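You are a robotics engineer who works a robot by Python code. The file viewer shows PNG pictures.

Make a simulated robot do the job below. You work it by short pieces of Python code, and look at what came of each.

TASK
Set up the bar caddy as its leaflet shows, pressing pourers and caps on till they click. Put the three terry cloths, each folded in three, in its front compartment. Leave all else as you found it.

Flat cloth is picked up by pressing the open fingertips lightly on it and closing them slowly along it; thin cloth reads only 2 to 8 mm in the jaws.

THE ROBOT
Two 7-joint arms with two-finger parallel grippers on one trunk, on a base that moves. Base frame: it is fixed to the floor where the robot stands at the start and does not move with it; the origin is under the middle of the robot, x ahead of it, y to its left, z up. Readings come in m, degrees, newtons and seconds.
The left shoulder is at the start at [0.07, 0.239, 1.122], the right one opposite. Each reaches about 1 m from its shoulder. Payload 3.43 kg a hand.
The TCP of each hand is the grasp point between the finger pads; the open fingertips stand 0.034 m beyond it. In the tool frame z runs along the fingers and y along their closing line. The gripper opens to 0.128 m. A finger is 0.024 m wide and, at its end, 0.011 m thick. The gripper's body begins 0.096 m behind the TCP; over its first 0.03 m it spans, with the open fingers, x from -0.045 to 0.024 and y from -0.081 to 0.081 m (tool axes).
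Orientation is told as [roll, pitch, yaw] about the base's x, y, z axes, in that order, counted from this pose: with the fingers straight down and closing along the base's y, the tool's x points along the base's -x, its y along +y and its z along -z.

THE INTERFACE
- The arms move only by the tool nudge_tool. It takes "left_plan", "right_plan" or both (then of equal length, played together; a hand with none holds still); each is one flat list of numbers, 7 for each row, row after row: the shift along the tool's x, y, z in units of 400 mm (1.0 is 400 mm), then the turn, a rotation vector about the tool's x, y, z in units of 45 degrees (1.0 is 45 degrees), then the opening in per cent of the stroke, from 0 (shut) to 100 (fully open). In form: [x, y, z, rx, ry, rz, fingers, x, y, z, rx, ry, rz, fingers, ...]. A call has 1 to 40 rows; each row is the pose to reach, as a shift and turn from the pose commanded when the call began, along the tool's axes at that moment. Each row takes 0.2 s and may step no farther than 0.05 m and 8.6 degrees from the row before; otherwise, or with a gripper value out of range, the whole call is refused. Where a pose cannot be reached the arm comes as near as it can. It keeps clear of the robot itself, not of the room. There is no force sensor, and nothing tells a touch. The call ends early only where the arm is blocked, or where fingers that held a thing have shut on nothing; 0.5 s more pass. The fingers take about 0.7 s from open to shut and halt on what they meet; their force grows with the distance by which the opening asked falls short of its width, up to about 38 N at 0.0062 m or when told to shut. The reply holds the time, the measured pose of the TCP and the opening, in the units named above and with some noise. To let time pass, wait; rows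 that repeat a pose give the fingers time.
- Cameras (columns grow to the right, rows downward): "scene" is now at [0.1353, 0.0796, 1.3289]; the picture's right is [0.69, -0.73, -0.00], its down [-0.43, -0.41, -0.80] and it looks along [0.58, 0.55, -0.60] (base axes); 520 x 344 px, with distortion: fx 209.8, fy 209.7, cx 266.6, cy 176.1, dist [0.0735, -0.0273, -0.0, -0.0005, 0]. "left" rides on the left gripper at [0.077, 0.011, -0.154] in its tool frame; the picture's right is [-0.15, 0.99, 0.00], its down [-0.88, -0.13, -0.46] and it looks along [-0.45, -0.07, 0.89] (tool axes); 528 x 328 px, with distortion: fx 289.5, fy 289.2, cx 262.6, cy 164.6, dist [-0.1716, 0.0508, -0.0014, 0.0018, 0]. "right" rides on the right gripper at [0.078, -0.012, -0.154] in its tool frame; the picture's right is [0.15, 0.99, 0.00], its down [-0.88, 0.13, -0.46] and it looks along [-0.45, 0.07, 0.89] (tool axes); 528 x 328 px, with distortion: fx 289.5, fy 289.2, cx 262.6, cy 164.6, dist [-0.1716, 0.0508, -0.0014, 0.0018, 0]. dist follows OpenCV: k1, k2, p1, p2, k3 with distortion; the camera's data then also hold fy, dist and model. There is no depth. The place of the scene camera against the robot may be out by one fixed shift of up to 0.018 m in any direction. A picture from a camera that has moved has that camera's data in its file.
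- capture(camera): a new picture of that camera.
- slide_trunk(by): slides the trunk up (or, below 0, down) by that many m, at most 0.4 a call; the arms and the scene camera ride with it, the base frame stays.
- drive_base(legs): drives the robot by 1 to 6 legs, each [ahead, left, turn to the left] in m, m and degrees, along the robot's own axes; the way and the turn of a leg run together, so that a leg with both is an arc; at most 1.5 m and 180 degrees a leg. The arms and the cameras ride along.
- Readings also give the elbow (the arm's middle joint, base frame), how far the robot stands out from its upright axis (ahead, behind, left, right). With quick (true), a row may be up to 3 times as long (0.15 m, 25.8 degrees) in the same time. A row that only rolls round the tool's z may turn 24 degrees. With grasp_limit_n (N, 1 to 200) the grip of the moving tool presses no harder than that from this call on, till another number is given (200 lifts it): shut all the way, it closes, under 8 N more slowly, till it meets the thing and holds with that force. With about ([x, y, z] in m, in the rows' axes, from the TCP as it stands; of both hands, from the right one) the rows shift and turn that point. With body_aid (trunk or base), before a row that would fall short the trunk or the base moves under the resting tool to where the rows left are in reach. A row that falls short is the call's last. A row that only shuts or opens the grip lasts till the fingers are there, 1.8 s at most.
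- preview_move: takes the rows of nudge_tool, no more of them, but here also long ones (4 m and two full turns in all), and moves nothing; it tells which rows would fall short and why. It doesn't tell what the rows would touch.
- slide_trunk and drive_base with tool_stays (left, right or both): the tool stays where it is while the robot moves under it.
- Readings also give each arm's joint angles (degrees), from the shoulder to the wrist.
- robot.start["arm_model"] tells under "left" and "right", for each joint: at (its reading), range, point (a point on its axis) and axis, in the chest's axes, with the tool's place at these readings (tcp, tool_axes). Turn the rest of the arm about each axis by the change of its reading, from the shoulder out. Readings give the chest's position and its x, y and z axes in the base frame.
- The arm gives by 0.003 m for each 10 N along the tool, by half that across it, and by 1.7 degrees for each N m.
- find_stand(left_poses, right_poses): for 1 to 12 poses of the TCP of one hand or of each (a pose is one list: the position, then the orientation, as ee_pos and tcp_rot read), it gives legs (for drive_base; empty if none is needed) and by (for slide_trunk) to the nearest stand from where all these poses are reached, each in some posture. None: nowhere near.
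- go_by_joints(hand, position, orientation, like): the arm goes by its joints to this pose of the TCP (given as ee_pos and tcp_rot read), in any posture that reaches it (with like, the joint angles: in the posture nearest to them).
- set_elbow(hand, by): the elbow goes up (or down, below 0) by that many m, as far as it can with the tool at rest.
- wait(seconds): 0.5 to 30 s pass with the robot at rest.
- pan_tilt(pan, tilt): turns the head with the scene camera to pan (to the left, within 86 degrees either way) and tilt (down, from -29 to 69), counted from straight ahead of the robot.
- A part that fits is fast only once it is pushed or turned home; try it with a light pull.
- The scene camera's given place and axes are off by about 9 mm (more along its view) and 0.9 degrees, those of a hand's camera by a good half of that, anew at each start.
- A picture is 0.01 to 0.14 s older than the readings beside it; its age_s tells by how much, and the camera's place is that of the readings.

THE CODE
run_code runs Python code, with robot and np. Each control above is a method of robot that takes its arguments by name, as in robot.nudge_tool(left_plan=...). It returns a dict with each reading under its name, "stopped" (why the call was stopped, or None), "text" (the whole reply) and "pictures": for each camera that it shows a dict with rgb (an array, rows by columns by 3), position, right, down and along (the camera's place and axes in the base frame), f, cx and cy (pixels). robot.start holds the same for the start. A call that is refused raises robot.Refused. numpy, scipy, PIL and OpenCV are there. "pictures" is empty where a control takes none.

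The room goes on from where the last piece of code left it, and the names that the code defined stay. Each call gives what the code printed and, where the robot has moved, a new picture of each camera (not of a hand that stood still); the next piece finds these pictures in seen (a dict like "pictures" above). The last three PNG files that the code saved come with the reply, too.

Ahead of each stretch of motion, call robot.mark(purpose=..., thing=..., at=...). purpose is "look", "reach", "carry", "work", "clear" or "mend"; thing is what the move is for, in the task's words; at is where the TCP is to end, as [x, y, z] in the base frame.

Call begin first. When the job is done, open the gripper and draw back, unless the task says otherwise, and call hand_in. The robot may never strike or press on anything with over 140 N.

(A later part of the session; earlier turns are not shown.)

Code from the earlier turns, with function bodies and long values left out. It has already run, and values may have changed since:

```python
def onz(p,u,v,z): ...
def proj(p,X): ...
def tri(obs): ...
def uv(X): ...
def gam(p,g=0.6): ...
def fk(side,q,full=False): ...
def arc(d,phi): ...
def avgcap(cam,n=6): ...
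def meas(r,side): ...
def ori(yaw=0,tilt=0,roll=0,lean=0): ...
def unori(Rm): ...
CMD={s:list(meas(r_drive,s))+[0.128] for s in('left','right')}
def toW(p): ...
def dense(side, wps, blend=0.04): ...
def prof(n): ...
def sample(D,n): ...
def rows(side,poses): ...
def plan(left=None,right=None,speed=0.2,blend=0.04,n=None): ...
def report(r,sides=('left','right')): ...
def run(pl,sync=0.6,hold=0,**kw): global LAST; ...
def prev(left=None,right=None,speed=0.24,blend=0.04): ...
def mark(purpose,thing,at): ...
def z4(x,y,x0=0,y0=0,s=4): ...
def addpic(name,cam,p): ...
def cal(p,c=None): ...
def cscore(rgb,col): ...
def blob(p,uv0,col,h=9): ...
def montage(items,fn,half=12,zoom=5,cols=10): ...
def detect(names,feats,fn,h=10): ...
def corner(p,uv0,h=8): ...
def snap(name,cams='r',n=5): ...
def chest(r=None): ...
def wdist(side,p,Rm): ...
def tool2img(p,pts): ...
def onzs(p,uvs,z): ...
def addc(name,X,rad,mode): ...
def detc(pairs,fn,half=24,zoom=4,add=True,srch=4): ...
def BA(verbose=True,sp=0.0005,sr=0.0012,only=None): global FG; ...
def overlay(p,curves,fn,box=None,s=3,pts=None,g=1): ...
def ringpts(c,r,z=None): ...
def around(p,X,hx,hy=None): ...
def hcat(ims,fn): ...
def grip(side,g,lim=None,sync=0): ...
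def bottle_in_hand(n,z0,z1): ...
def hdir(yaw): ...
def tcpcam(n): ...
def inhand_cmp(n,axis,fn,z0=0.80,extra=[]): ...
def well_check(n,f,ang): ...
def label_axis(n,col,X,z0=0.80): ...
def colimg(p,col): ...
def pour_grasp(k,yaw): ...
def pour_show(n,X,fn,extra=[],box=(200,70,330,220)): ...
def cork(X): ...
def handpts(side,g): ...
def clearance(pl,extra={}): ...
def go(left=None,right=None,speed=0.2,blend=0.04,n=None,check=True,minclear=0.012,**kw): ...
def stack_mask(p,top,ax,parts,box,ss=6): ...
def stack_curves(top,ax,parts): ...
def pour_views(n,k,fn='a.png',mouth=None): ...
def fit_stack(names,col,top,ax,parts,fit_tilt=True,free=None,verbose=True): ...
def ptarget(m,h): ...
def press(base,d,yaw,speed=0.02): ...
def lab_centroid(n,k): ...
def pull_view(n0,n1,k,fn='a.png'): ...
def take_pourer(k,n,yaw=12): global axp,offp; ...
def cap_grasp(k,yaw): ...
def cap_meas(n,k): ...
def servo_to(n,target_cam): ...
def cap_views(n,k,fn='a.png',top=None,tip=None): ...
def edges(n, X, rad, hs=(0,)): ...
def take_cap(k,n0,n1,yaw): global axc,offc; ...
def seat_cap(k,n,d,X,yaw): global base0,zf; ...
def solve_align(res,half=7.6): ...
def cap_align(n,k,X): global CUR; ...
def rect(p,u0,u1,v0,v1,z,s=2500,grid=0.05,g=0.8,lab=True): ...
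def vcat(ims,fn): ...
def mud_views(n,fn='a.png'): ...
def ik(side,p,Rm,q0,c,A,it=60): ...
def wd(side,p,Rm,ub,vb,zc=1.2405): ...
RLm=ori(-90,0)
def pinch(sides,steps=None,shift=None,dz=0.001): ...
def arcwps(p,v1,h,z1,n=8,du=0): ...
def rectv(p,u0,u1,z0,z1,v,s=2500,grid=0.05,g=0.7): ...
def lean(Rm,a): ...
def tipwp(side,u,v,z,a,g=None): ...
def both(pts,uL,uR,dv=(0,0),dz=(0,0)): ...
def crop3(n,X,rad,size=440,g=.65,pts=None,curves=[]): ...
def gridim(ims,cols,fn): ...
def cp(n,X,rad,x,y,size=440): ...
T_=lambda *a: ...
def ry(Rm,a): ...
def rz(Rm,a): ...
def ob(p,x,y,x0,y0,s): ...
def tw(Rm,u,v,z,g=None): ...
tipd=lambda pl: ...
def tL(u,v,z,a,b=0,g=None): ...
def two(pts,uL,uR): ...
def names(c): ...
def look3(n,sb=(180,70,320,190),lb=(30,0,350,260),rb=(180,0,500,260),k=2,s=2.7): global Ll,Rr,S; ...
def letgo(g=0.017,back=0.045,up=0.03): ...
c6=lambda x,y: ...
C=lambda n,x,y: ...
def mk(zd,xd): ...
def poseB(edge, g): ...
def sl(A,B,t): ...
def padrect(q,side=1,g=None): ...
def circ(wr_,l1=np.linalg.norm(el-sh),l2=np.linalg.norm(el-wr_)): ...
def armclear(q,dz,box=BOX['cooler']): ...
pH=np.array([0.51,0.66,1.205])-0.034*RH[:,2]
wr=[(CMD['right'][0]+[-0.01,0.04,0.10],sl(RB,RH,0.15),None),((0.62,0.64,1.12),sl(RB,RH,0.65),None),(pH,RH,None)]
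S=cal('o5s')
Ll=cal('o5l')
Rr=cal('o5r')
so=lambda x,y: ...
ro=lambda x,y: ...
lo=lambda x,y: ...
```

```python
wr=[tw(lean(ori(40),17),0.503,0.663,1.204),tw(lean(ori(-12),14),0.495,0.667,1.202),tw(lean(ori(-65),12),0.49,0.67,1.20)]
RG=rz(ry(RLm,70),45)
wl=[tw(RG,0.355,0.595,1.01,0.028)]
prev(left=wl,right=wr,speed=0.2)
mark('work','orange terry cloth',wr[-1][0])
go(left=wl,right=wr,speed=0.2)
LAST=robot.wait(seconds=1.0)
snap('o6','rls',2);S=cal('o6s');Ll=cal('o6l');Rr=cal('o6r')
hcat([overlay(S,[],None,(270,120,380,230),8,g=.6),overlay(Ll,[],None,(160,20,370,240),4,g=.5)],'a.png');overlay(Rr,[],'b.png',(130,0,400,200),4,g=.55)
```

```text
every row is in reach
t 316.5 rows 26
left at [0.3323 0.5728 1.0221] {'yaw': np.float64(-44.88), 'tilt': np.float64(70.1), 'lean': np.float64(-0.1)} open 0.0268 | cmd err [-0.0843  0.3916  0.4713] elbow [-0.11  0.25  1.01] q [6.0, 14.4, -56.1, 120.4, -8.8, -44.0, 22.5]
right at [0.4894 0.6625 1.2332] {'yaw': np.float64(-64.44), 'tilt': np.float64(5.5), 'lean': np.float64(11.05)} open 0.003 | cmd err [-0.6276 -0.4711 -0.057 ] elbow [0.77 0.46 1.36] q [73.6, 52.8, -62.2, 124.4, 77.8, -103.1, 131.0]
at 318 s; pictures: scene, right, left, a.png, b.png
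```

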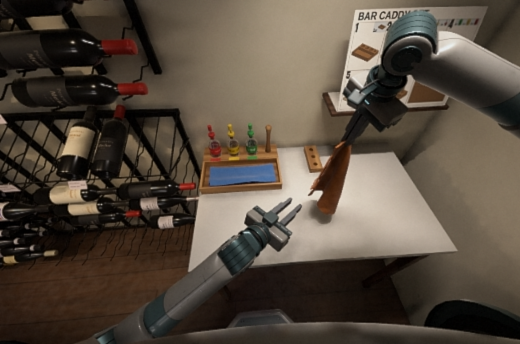

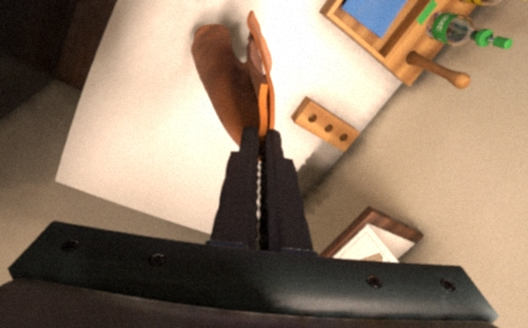

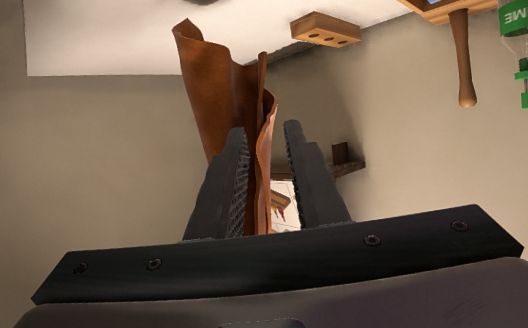

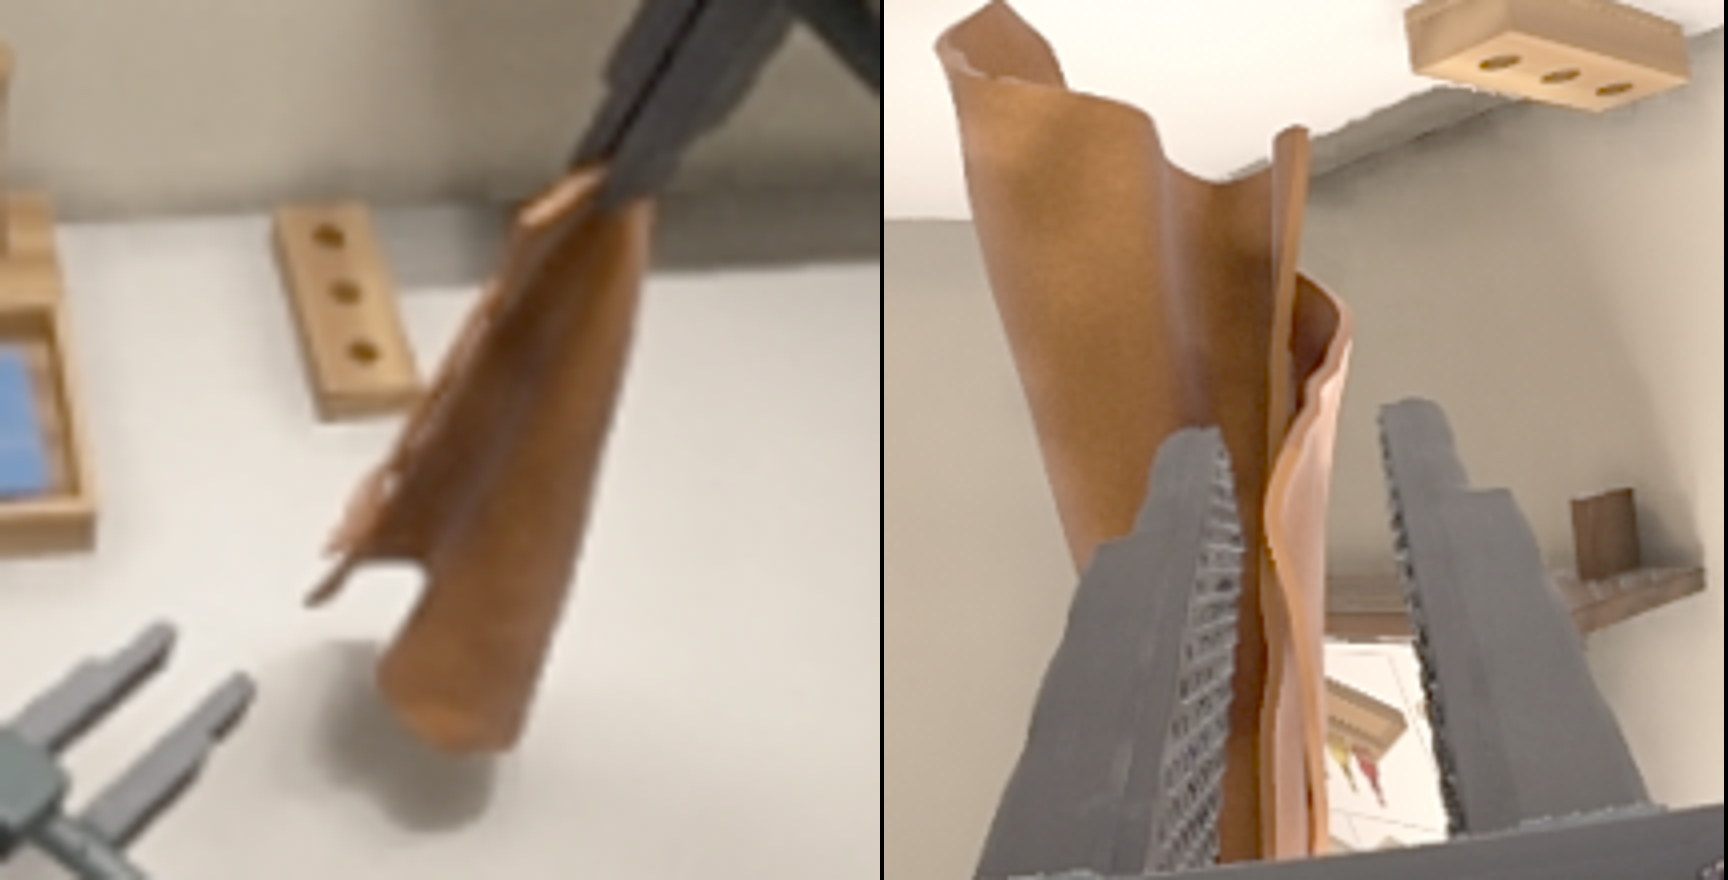

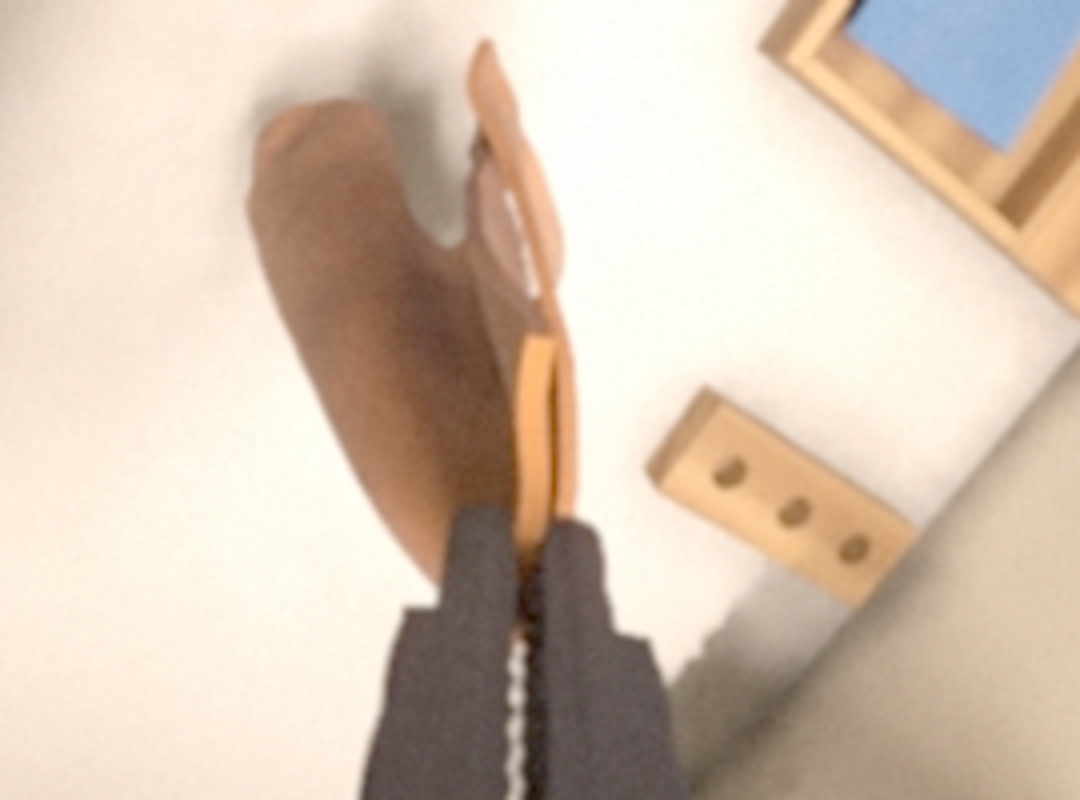

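```python
snap('o7','rls',2);S=cal('o7s');Ll=cal('o7l');Rr=cal('o7r')
hcat([overlay(S,[],None,(300,160,345,215),14,g=.6),overlay(Ll,[],None,(235,40,305,240),4,g=.5),overlay(Rr,[],None,(225,0,295,90),9,g=.6)],'a.png')
snap('o8','rls',2);S=cal('o8s');Ll=cal('o8l');Rr=cal('o8r')
hcat([overlay(S,[],None,(300,160,345,215),14,g=.6),overlay(Ll,[],None,(235,40,305,240),4,g=.5),overlay(Rr,[],None,(225,0,295,90),9,g=.6)],'b.png')
```

```text
at 319 s; pictures: a.png, b.png
```

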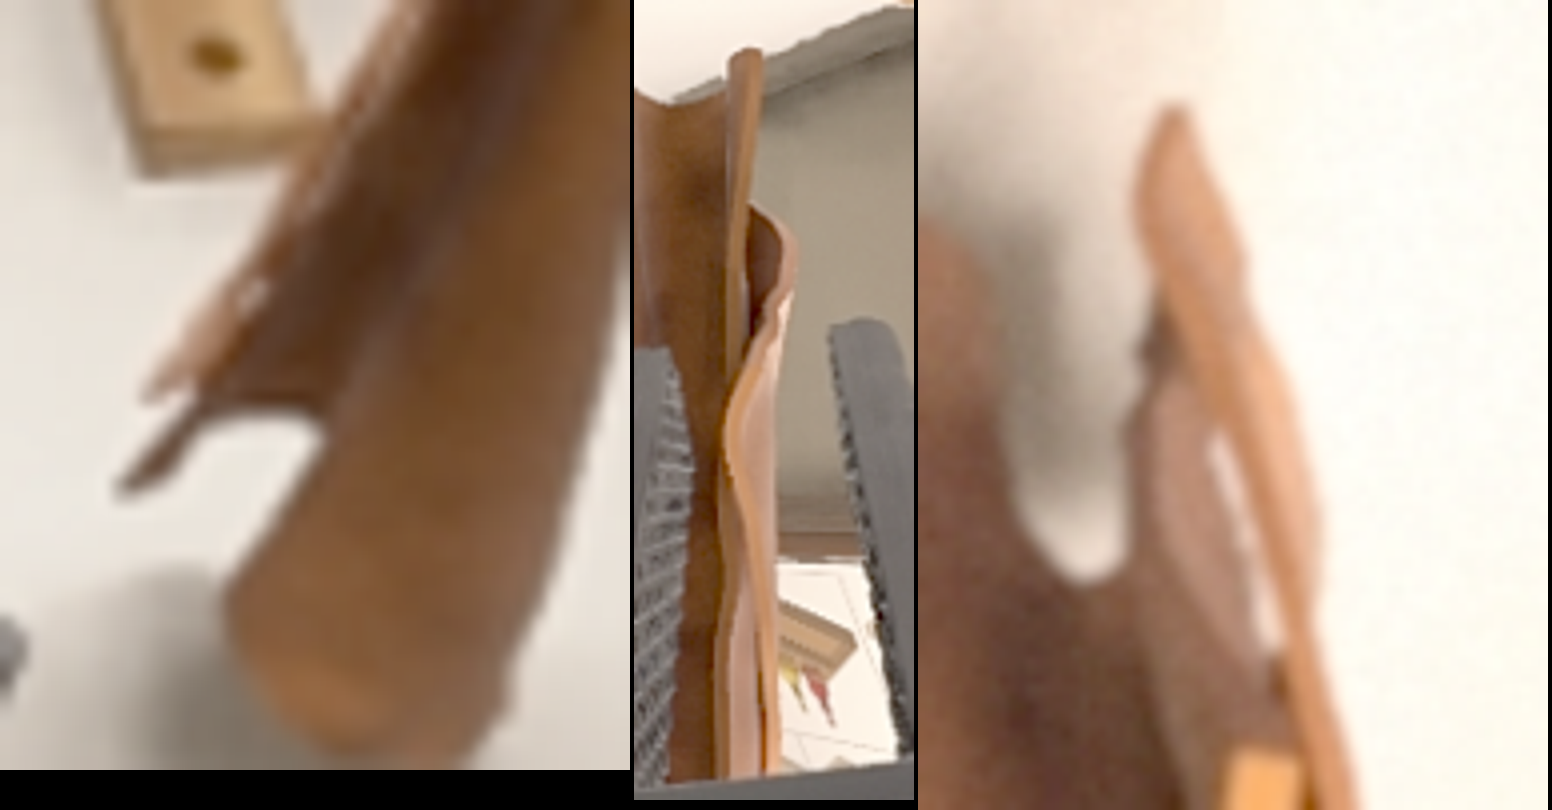

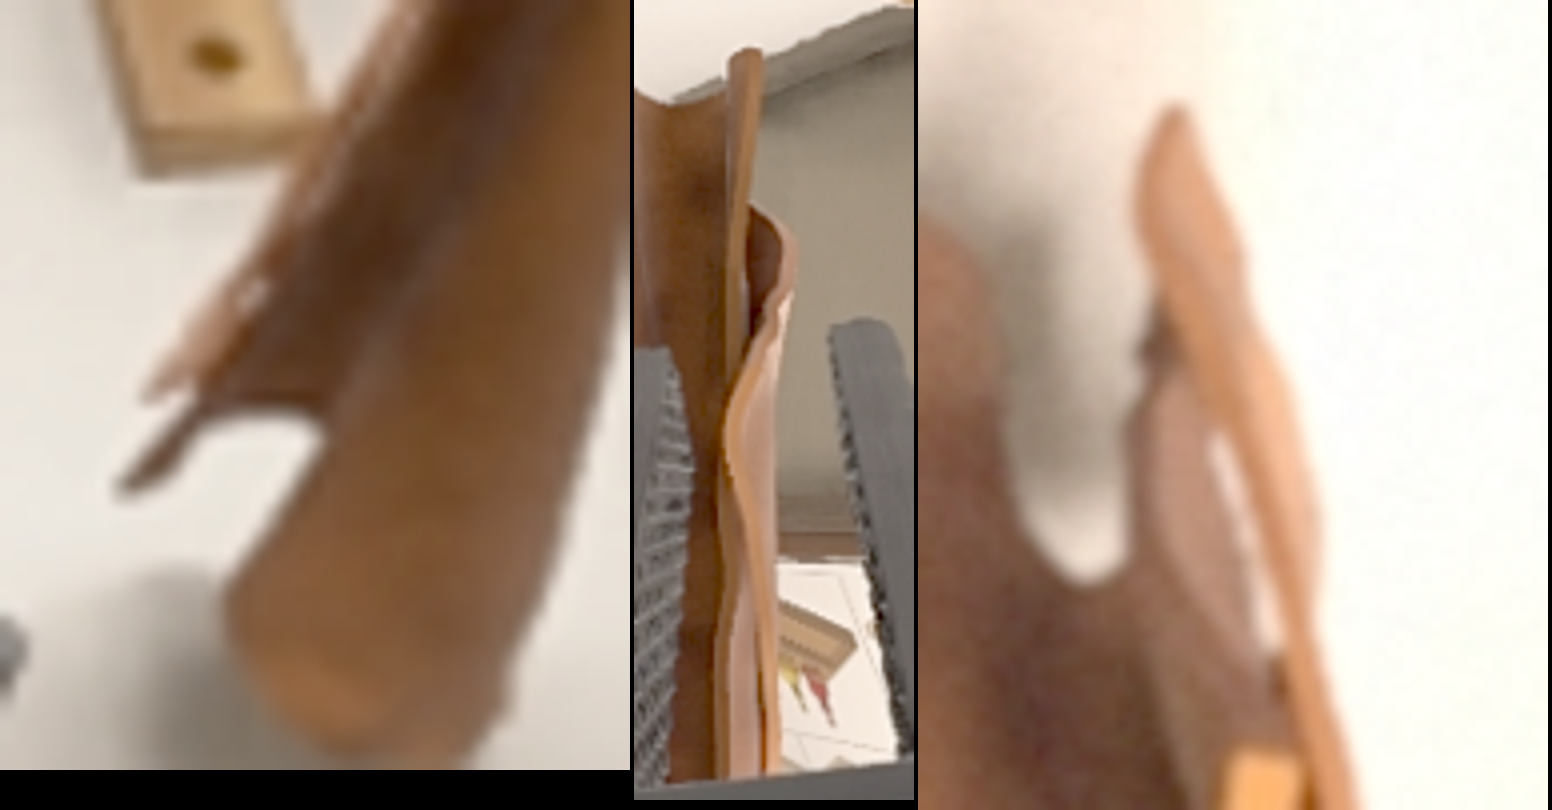

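```python
so=lambda x,y:ob(S,x,y,300,160,14);lo=lambda x,y:ob(Ll,x-634,y,235,40,4);ro=lambda x,y:ob(Rr,x-918,y,225,0,9)
Cc,e=tri([so(143,401),ro(1176,102)]);print('C',Cc,e,(proj(Ll,[Cc])[0]-[235,40])*4+[634,0])
Dd,e=tri([so(118,494),lo(755,50)]);print('D',Dd,e,(proj(Rr,[Dd])[0]-[225,0])*9+[918,0])
Rm=CMD['right'][1];Bc=CMD['right'][0]+Rm@np.array([0.042,0,0.022]);print('B',Bc)
line=np.linspace(Bc,Dd,12)
for z in (1.03,1.01,0.99): print(z,Bc+(Dd-Bc)*(z-Bc[2])/(Dd[2]-Bc[2]))
hcat([overlay(S,[line],None,(300,160,345,215),14,g=.6,pts=[Cc,Dd]),overlay(Ll,[line],None,(235,40,305,240),4,g=.5,pts=[Cc,Dd]),overlay(Rr,[line],None,(225,0,295,90),9,g=.6,pts=[Cc,Dd])],'b.png')
for p in (ro(1150,200),ro(1215,200),ro(1245,270),ro(1290,400),ro(1320,520)): print([onz(*p,z).round(3) for z in (1.02,0.99,0.97)])
```

```text
C [0.4192 0.6545 1.0009] [0.0002, 0.0002] [748.5018 347.3909]
D [0.4299 0.6795 0.9194] [0.0013, 0.0013] [1187.6765  190.2778]
B [0.4516 0.6499 1.2079]
1.03 [0.4382 0.6682 1.03  ]
1.01 [0.4367 0.6703 1.01  ]
0.99 [0.4352 0.6723 0.99  ]
[array([0.431, 0.655, 1.02 ]), array([0.432, 0.661, 0.99 ]), array([0.433, 0.664, 0.97 ])]
[array([0.427, 0.662, 1.02 ]), array([0.427, 0.668, 0.99 ]), array([0.428, 0.673, 0.97 ])]
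[array([0.432, 0.67 , 1.02 ]), array([0.433, 0.677, 0.99 ]), array([0.434, 0.682, 0.97 ])]
[array([0.443, 0.685, 1.02 ]), array([0.445, 0.693, 0.99 ]), array([0.446, 0.699, 0.97 ])]
[array([0.454, 0.698, 1.02 ]), array([0.457, 0.707, 0.99 ]), array([0.459, 0.714, 0.97 ])]
at 319 s; pictures: b.png
```

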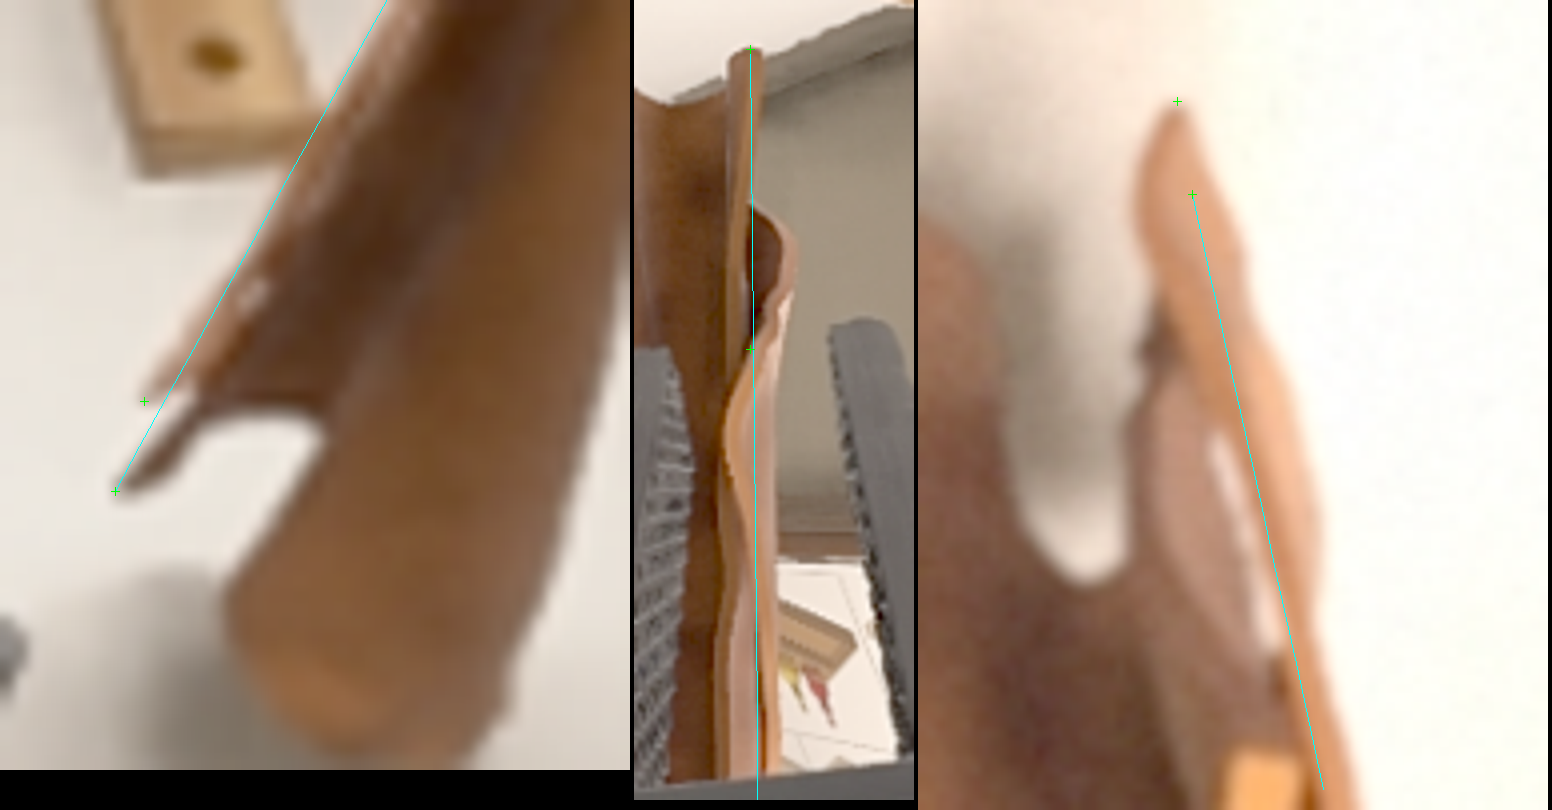

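```python
RG=rz(ry(RLm,70),47)
tipG=Cc+0.0145*RG[:,2]-0.009*RG[:,0]+0.0015*np.array([0.73,-0.68,0]);pG=tipG-0.034*RG[:,2];print(tipG)
mark('reach','orange terry cloth',pG)
go(left=[(pG-0.03*RG[:,2],RG,0.026),(pG,RG,0.026)],speed=0.1,blend=0.015,sync=0)
snap('o9','rls',2);S=cal('o9s');Ll=cal('o9l');Rr=cal('o9r')
hcat([overlay(S,[],None,(295,160,345,215),14,g=.6),overlay(Ll,[],None,(215,40,315,240),4,g=.5),overlay(Rr,[],None,(220,0,295,90),9,g=.6)],'b.png')
```

```text
[0.4317 0.6657 1.0044]
t 321.3 rows 9
left at [0.4104 0.6422 1.0161] {'yaw': np.float64(-43.07), 'tilt': np.float64(69.9), 'lean': np.float64(-0.17)} open 0.0268 | cmd err [ 0.4832 -0.1004  0.081 ] elbow [-0.02  0.3   1.01] q [12.8, 2.5, -55.4, 104.8, -9.4, -42.6, 22.2]
at 321 s; pictures: scene, left, b.png
```

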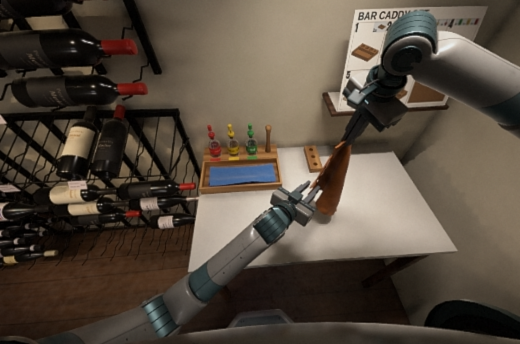

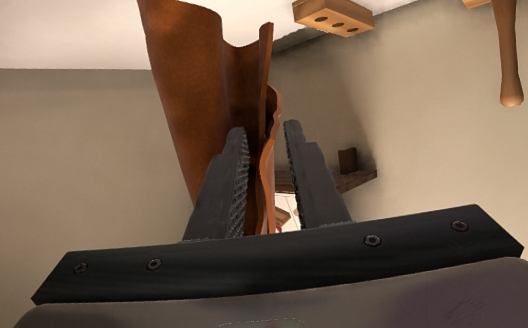

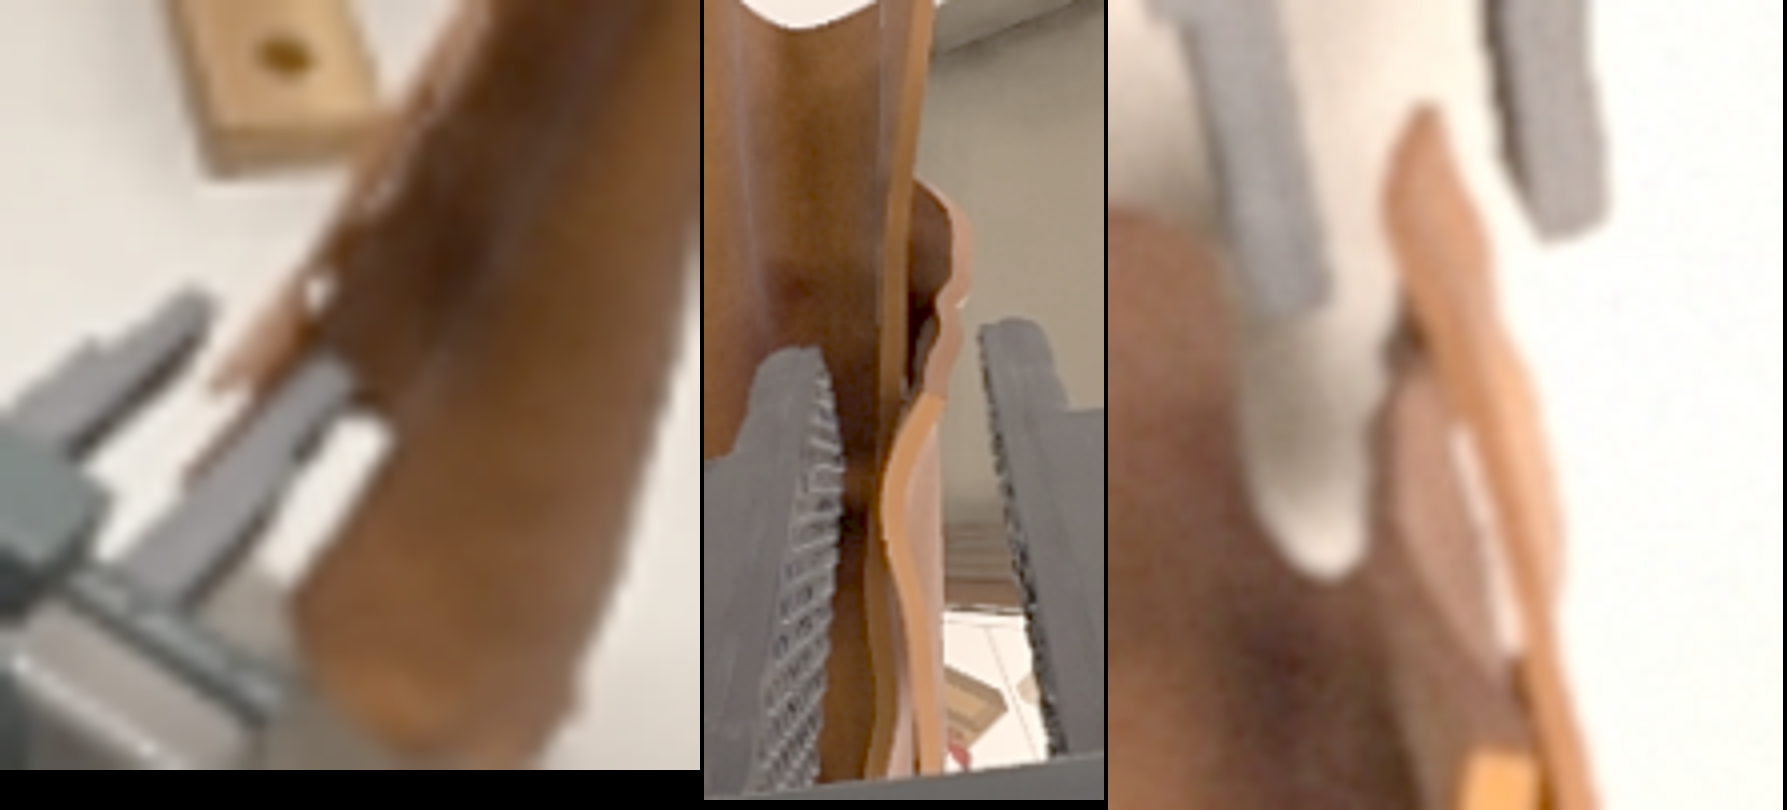

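```python
grip('left',0)
snap('p0','rl',2);Ll=cal('p0l');Rr=cal('p0r')
hcat([overlay(Ll,[],None,(215,40,315,240),4,g=.5),overlay(Rr,[],None,(220,0,295,90),9,g=.6)],'b.png')
```

```text
t 321.9 rows 1
left at [0.4105 0.6426 1.016 ] {'yaw': np.float64(-43.07), 'tilt': np.float64(69.8), 'lean': np.float64(-0.17)} open 0.0025 | cmd err [ 0.5563  0.2527 -0.019 ] elbow [-0.02  0.3   1.01] q [12.9, 2.5, -55.4, 104.8, -9.3, -42.6, 22.2]
at 322 s; pictures: scene, left, b.png
```

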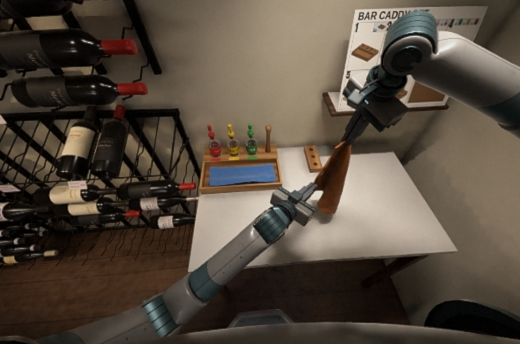

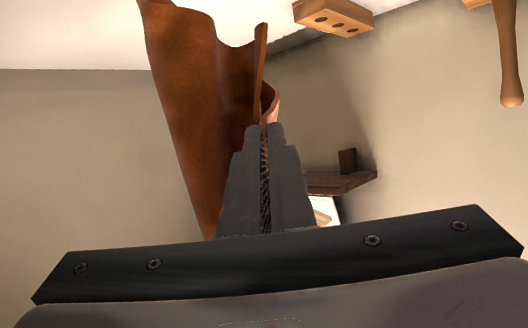

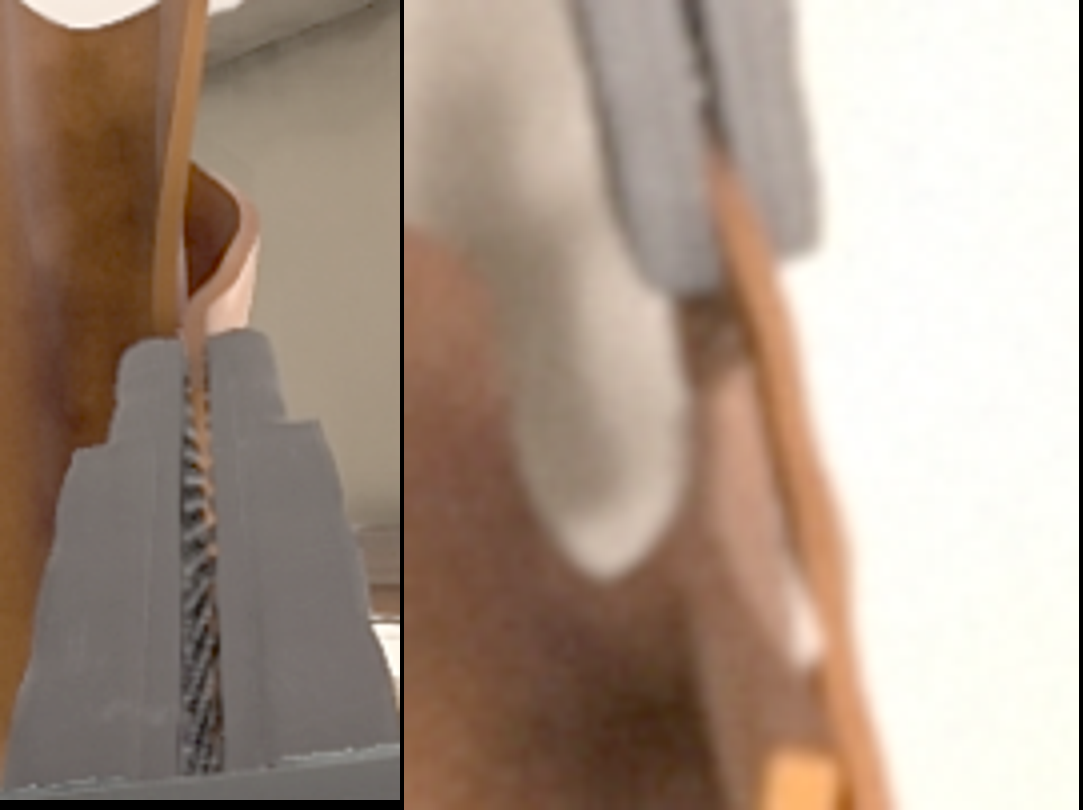

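```python
tipof=lambda q:q[0]+0.034*q[1][:,2]
l0,r0_=tipof(CMD['left']),tipof(CMD['right']);Rl0=CMD['left'][1]
r1=np.array([0.325,0.75,1.16]);d0=l0-r0_;d1=np.array([-0.241,0,0])
N=28;ts=prof(N);PL={'left':[],'right':[]}
for t in ts:
    rt=r0_+(r1-r0_)*t
    dd=d0/np.linalg.norm(d0)*(1-t)+d1/np.linalg.norm(d1)*t;dd/=np.linalg.norm(dd)
    ln=np.linalg.norm(d0)-0.012*np.sin(np.pi*t)+(0.241-np.linalg.norm(d0))*t**3
    Rr_=lean(ori(-65+155*t),12+13*t);Rl_=sl(Rl0,lean(RLm,25),t)
    PL['right'].append(tw(Rr_,*rt,0));PL['left'].append(tw(Rl_,*(rt+dd*ln),0))
print(tipd(PL).round(3))
print([round(float(np.min(np.linalg.norm((a[0]+handpts('left',0)@a[1].T)[:,None]-(b[0]+handpts('right',0)@b[1].T)[None],axis=2))),2) for a,b in zip(PL['left'],PL['right'])])
t=robot.preview_move(**{s+'_plan':rows(s,v) for s,v in PL.items()})['text'];print(t,clearance(PL))
assert 'every row is in reach' in t and 'short' not in t
mark('carry','orange terry cloth',PL['right'][-1][0])
run(PL)
look3('p1',sb=(180,100,320,220))
```

```text
[0.204 0.203 0.202 0.2   0.199 0.198 0.197 0.196 0.195 0.195 0.195 0.195 0.196 0.197 0.198 0.2   0.202 0.204 0.207 0.21  0.214 0.218 0.222 0.227
 0.232 0.237 0.24  0.241]
[0.17, 0.17, 0.17, 0.17, 0.17, 0.16, 0.16, 0.16, 0.16, 0.16, 0.16, 0.15, 0.14, 0.14, 0.13, 0.13, 0.12, 0.11, 0.11, 0.1, 0.1, 0.11, 0.11, 0.12, 0.13, 0.14, 0.14, 0.14]
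every row is in reach {}
t 328.7 rows 28
left at [0.0843 0.7369 1.1911] {'yaw': np.float64(-90.09), 'tilt': np.float64(-0.22), 'lean': np.float64(24.6)} open 0.0025 | cmd err [0.2774 1.3004 0.2855] elbow [-0.23  0.55  1.32] q [70.6, 32.1, -68.5, 117.5, 55.0, -101.6, -15.5]
right at [0.3238 0.7364 1.1913] {'yaw': np.float64(89.95), 'tilt': np.float64(0.11), 'lean': np.float64(-24.9)} open 0.0029 | cmd err [-1.191   0.7936  0.4855] elbow [0.66 0.56 1.4 ] q [85.0, 32.8, -87.3, 117.2, 61.2, -89.2, -5.9]
at 329 s; pictures: scene, right, left, a.png, b.png
```

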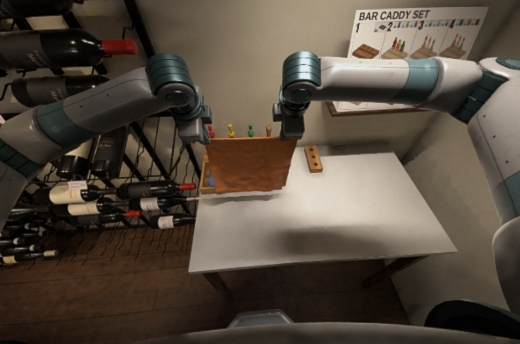

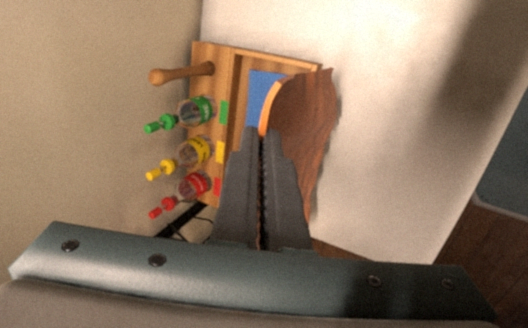

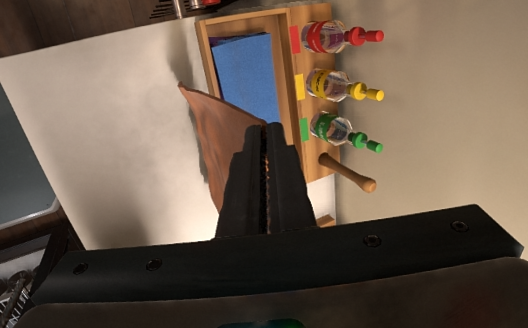

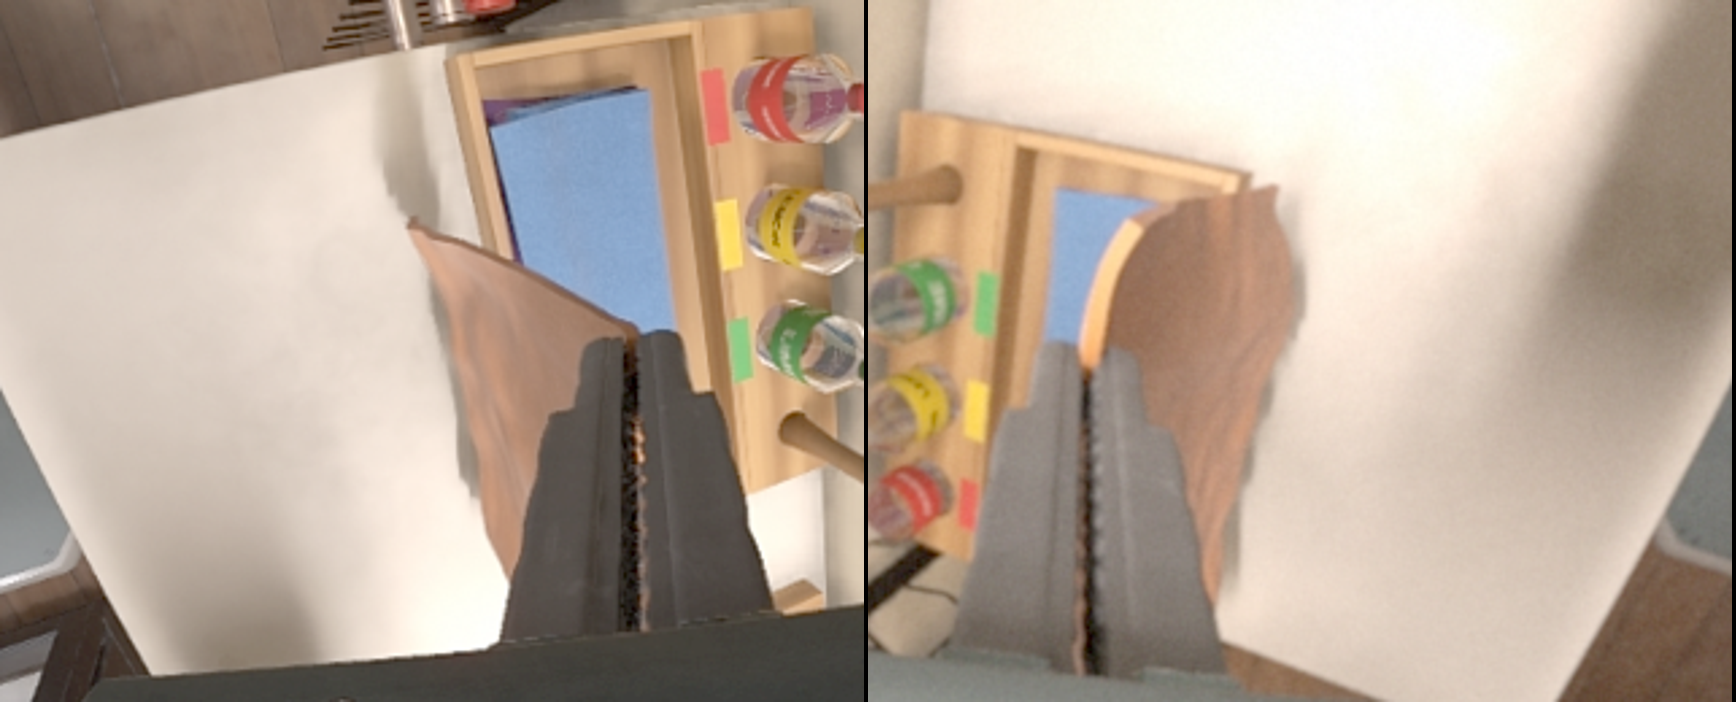

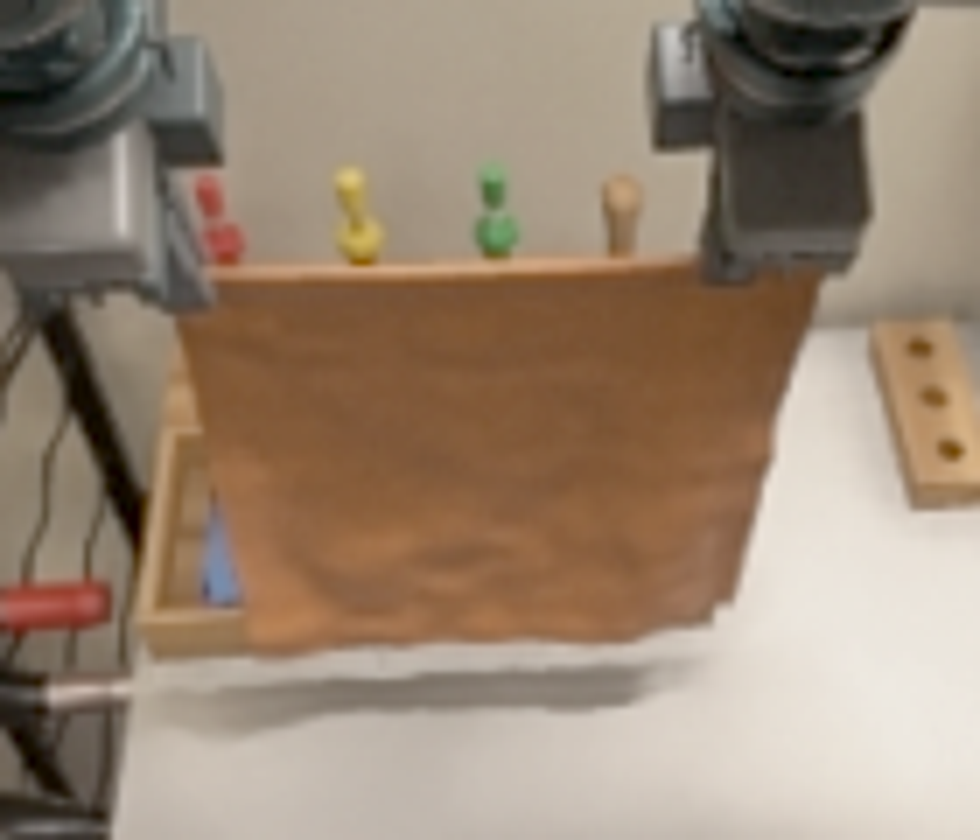

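```python
look3('p2',sb=(180,100,320,220))
so=lambda x,y:ob(S,x,y,180,100,7);lo=lambda x,y:ob(Ll,x,y,30,0,2.7);ro=lambda x,y:ob(Rr,x-868,y,180,0,2.7)
L5,R5,S5=cal('n5l'),cal('n5r'),cal('n5s');L4,R4=cal('n4l'),cal('n4r')
print('blue FL',tri([lo(648,88),ob(L5,667,191,100,20,3.6),ob(L4,735,297,140,20,4)]))
print('blue FR',tri([ro(1057,187),ob(R5,1074-868,263,180,20,3.6),ob(R4,1053-884,343,160,20,4),ob(S5,660,446,180,70,7)]))
print('blue NL',tri([lo(491,129),ob(L5,380,272,100,20,3.6)]))
print('blue NR',tri([ob(R5,1345-868,337,180,20,3.6),ob(S5,688,570,180,70,7)]))
```

```text
blue FL (array([0.0229, 0.9142, 0.8546]), [0.0005, 0.0004, 0.0001])
blue FR (array([0.3159, 0.9158, 0.8455]), [0.0009, 0.0014, 0.0013, 0.0023])
blue NL (array([0.0298, 0.8088, 0.8457]), [0.0006, 0.0006])
blue NR (array([0.3219, 0.8138, 0.8405]), [0.0015, 0.0015])
at 330 s; pictures: a.png, b.png
```

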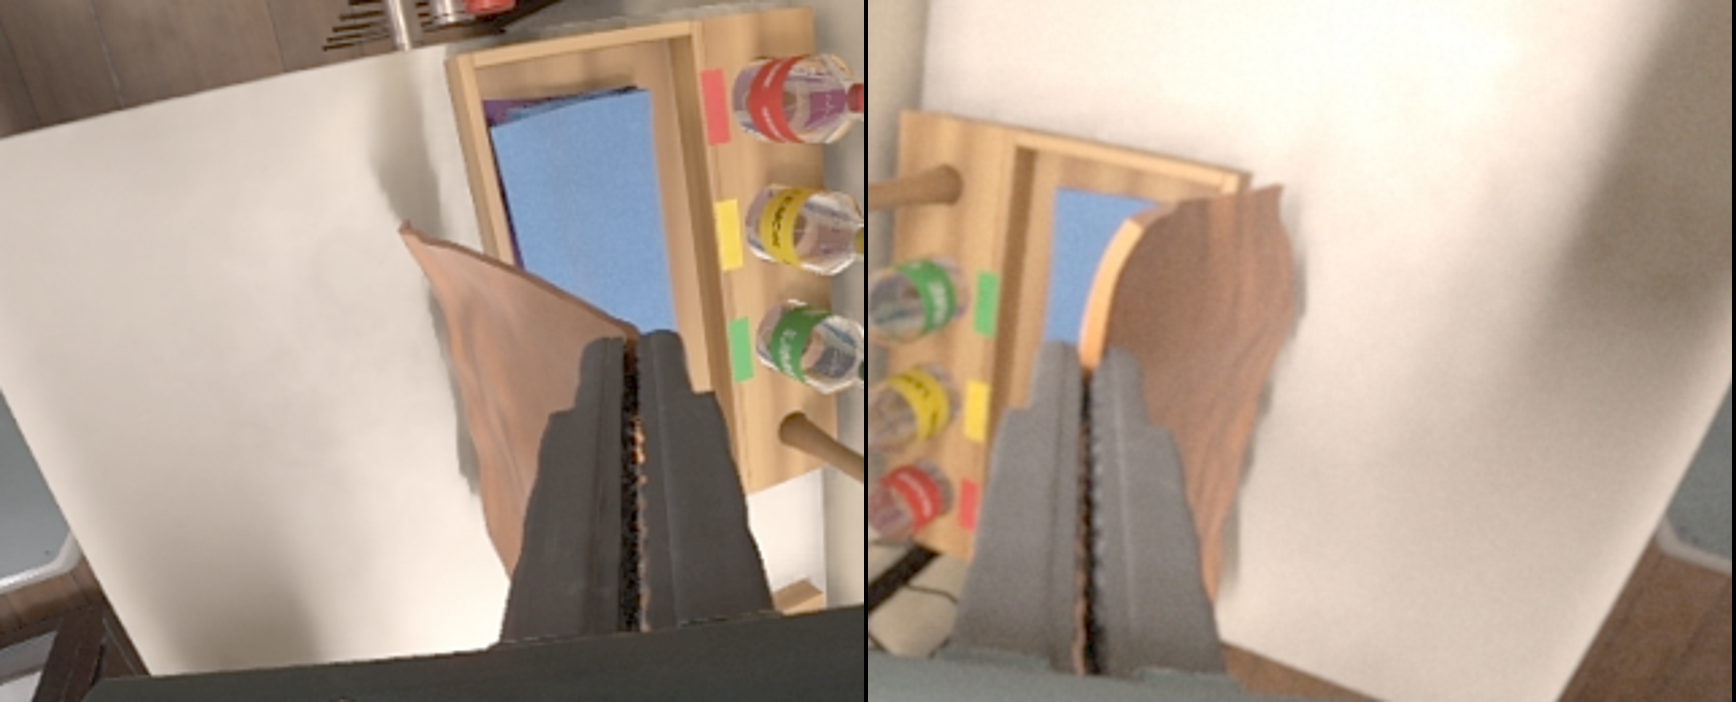

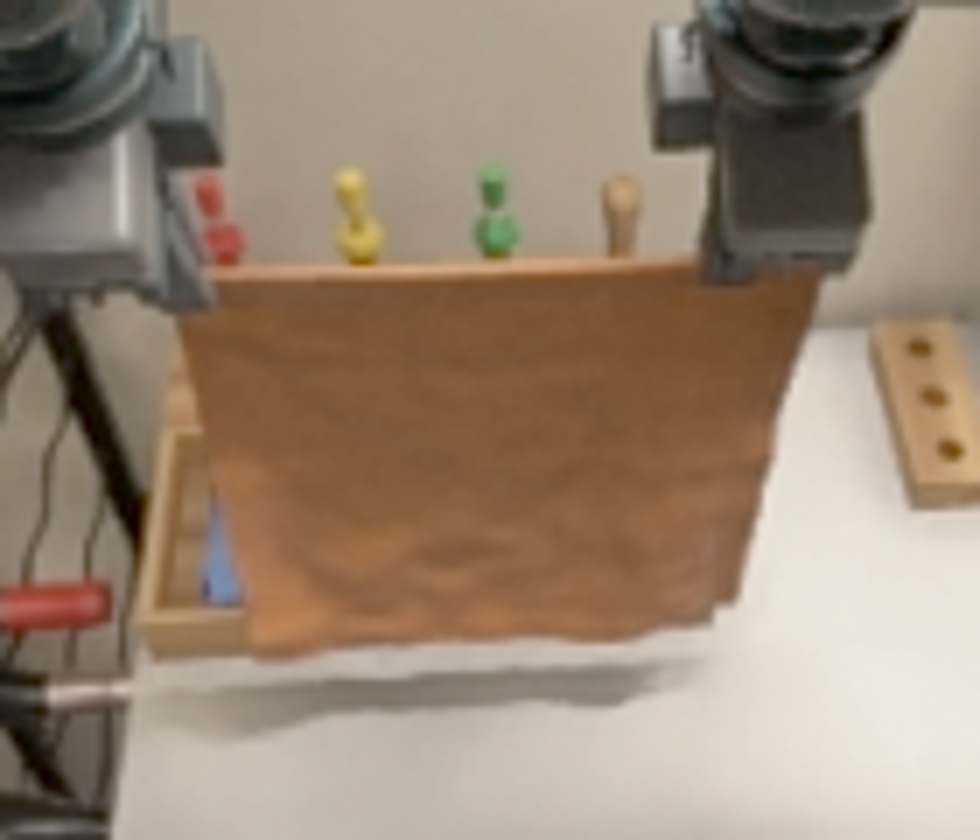

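```python
print('BL',tri([lo(402,228),so(255,658)]));print('BR',tri([ro(1282,186),so(733,603)]),tri([ro(1282,186),so(714,620)]),tri([ro(1275,225),so(714,620)]))
for xy in [(255,658),(330,650),(420,640),(520,638),(600,640),(660,628),(714,620),(733,603)]: print(onz(*so(*xy),0.877).round(3))
uL,uR=0.040,0.281
for p in [(0.80,1.165,40,4),(0.86,1.16,52,8),(0.905,1.148,60,10),(0.885,1.118,55,9),(0.814,1.043,38,6),(0.92,0.948,25,6),(0.835,0.876,42,6)]:
    w=two([p],uL,uR);print(p,clearance({k:[(a,b,0.004) for a,b,_ in v] for k,v in w.items()}),round(wdist('left',*w['left'][0][:2]),3))
```

```text
BL (array([0.0682, 0.7336, 0.8913]), [0.0031, 0.0031])
BR (array([0.3515, 0.7611, 0.8733]), [0.001, 0.001]) (array([0.3453, 0.7679, 0.8433]), [0.0041, 0.0041]) (array([0.3337, 0.7571, 0.8683]), [0.0056, 0.0056])
[0.063 0.741 0.877]
[0.106 0.743 0.877]
[0.159 0.746 0.877]
[0.219 0.743 0.877]
[0.267 0.738 0.877]
[0.304 0.744 0.877]
[0.337 0.748 0.877]
[0.35  0.759 0.877]
(0.8, 1.165, 40, 4) {} 0.448
(0.86, 1.16, 52, 8) {} 0.482
(0.905, 1.148, 60, 10) {} 0.519
(0.885, 1.118, 55, 9) {} 0.513
(0.814, 1.043, 38, 6) {} 0.499
(0.92, 0.948, 25, 6) {} 0.667
(0.835, 0.876, 42, 6) {} 0.592
at 330 s; pictures: none, as the robot has not moved
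```

```python
uL,uR=0.043,0.284
w=two([(0.80,1.165,39,4),(0.86,1.16,51,8),(0.912,1.150,58,9)],uL,uR)
w['left'][0]=tL(0.060,0.80,1.165,39,4);w['right'][0]=tipwp('right',0.301,0.80,1.165,39)
mark('carry','orange terry cloth',w['right'][-1][0])
go(**w,speed=0.1,minclear=0.03)
look3('p3',sb=(180,100,320,220))
```

```text
t 333.3 rows 14
left at [0.0476 0.8833 1.1669] {'yaw': np.float64(-90.6), 'tilt': np.float64(-9.29), 'lean': np.float64(58.06)} open 0.0025 | cmd err [-0.7596 -0.1842 -0.8954] elbow [-0.22  0.54  1.28] q [66.1, 31.4, -78.5, 105.1, 12.0, -84.4, -13.6]
right at [0.2831 0.8833 1.1675] {'yaw': np.float64(90.26), 'tilt': np.float64(-0.19), 'lean': np.float64(-57.7)} open 0.0029 | cmd err [-0.8661  0.1146 -0.5173] elbow [0.6  0.58 1.35] q [78.4, 25.2, -95.2, 102.6, 18.7, -76.5, 0.3]
at 334 s; pictures: scene, right, left, a.png, b.png
```

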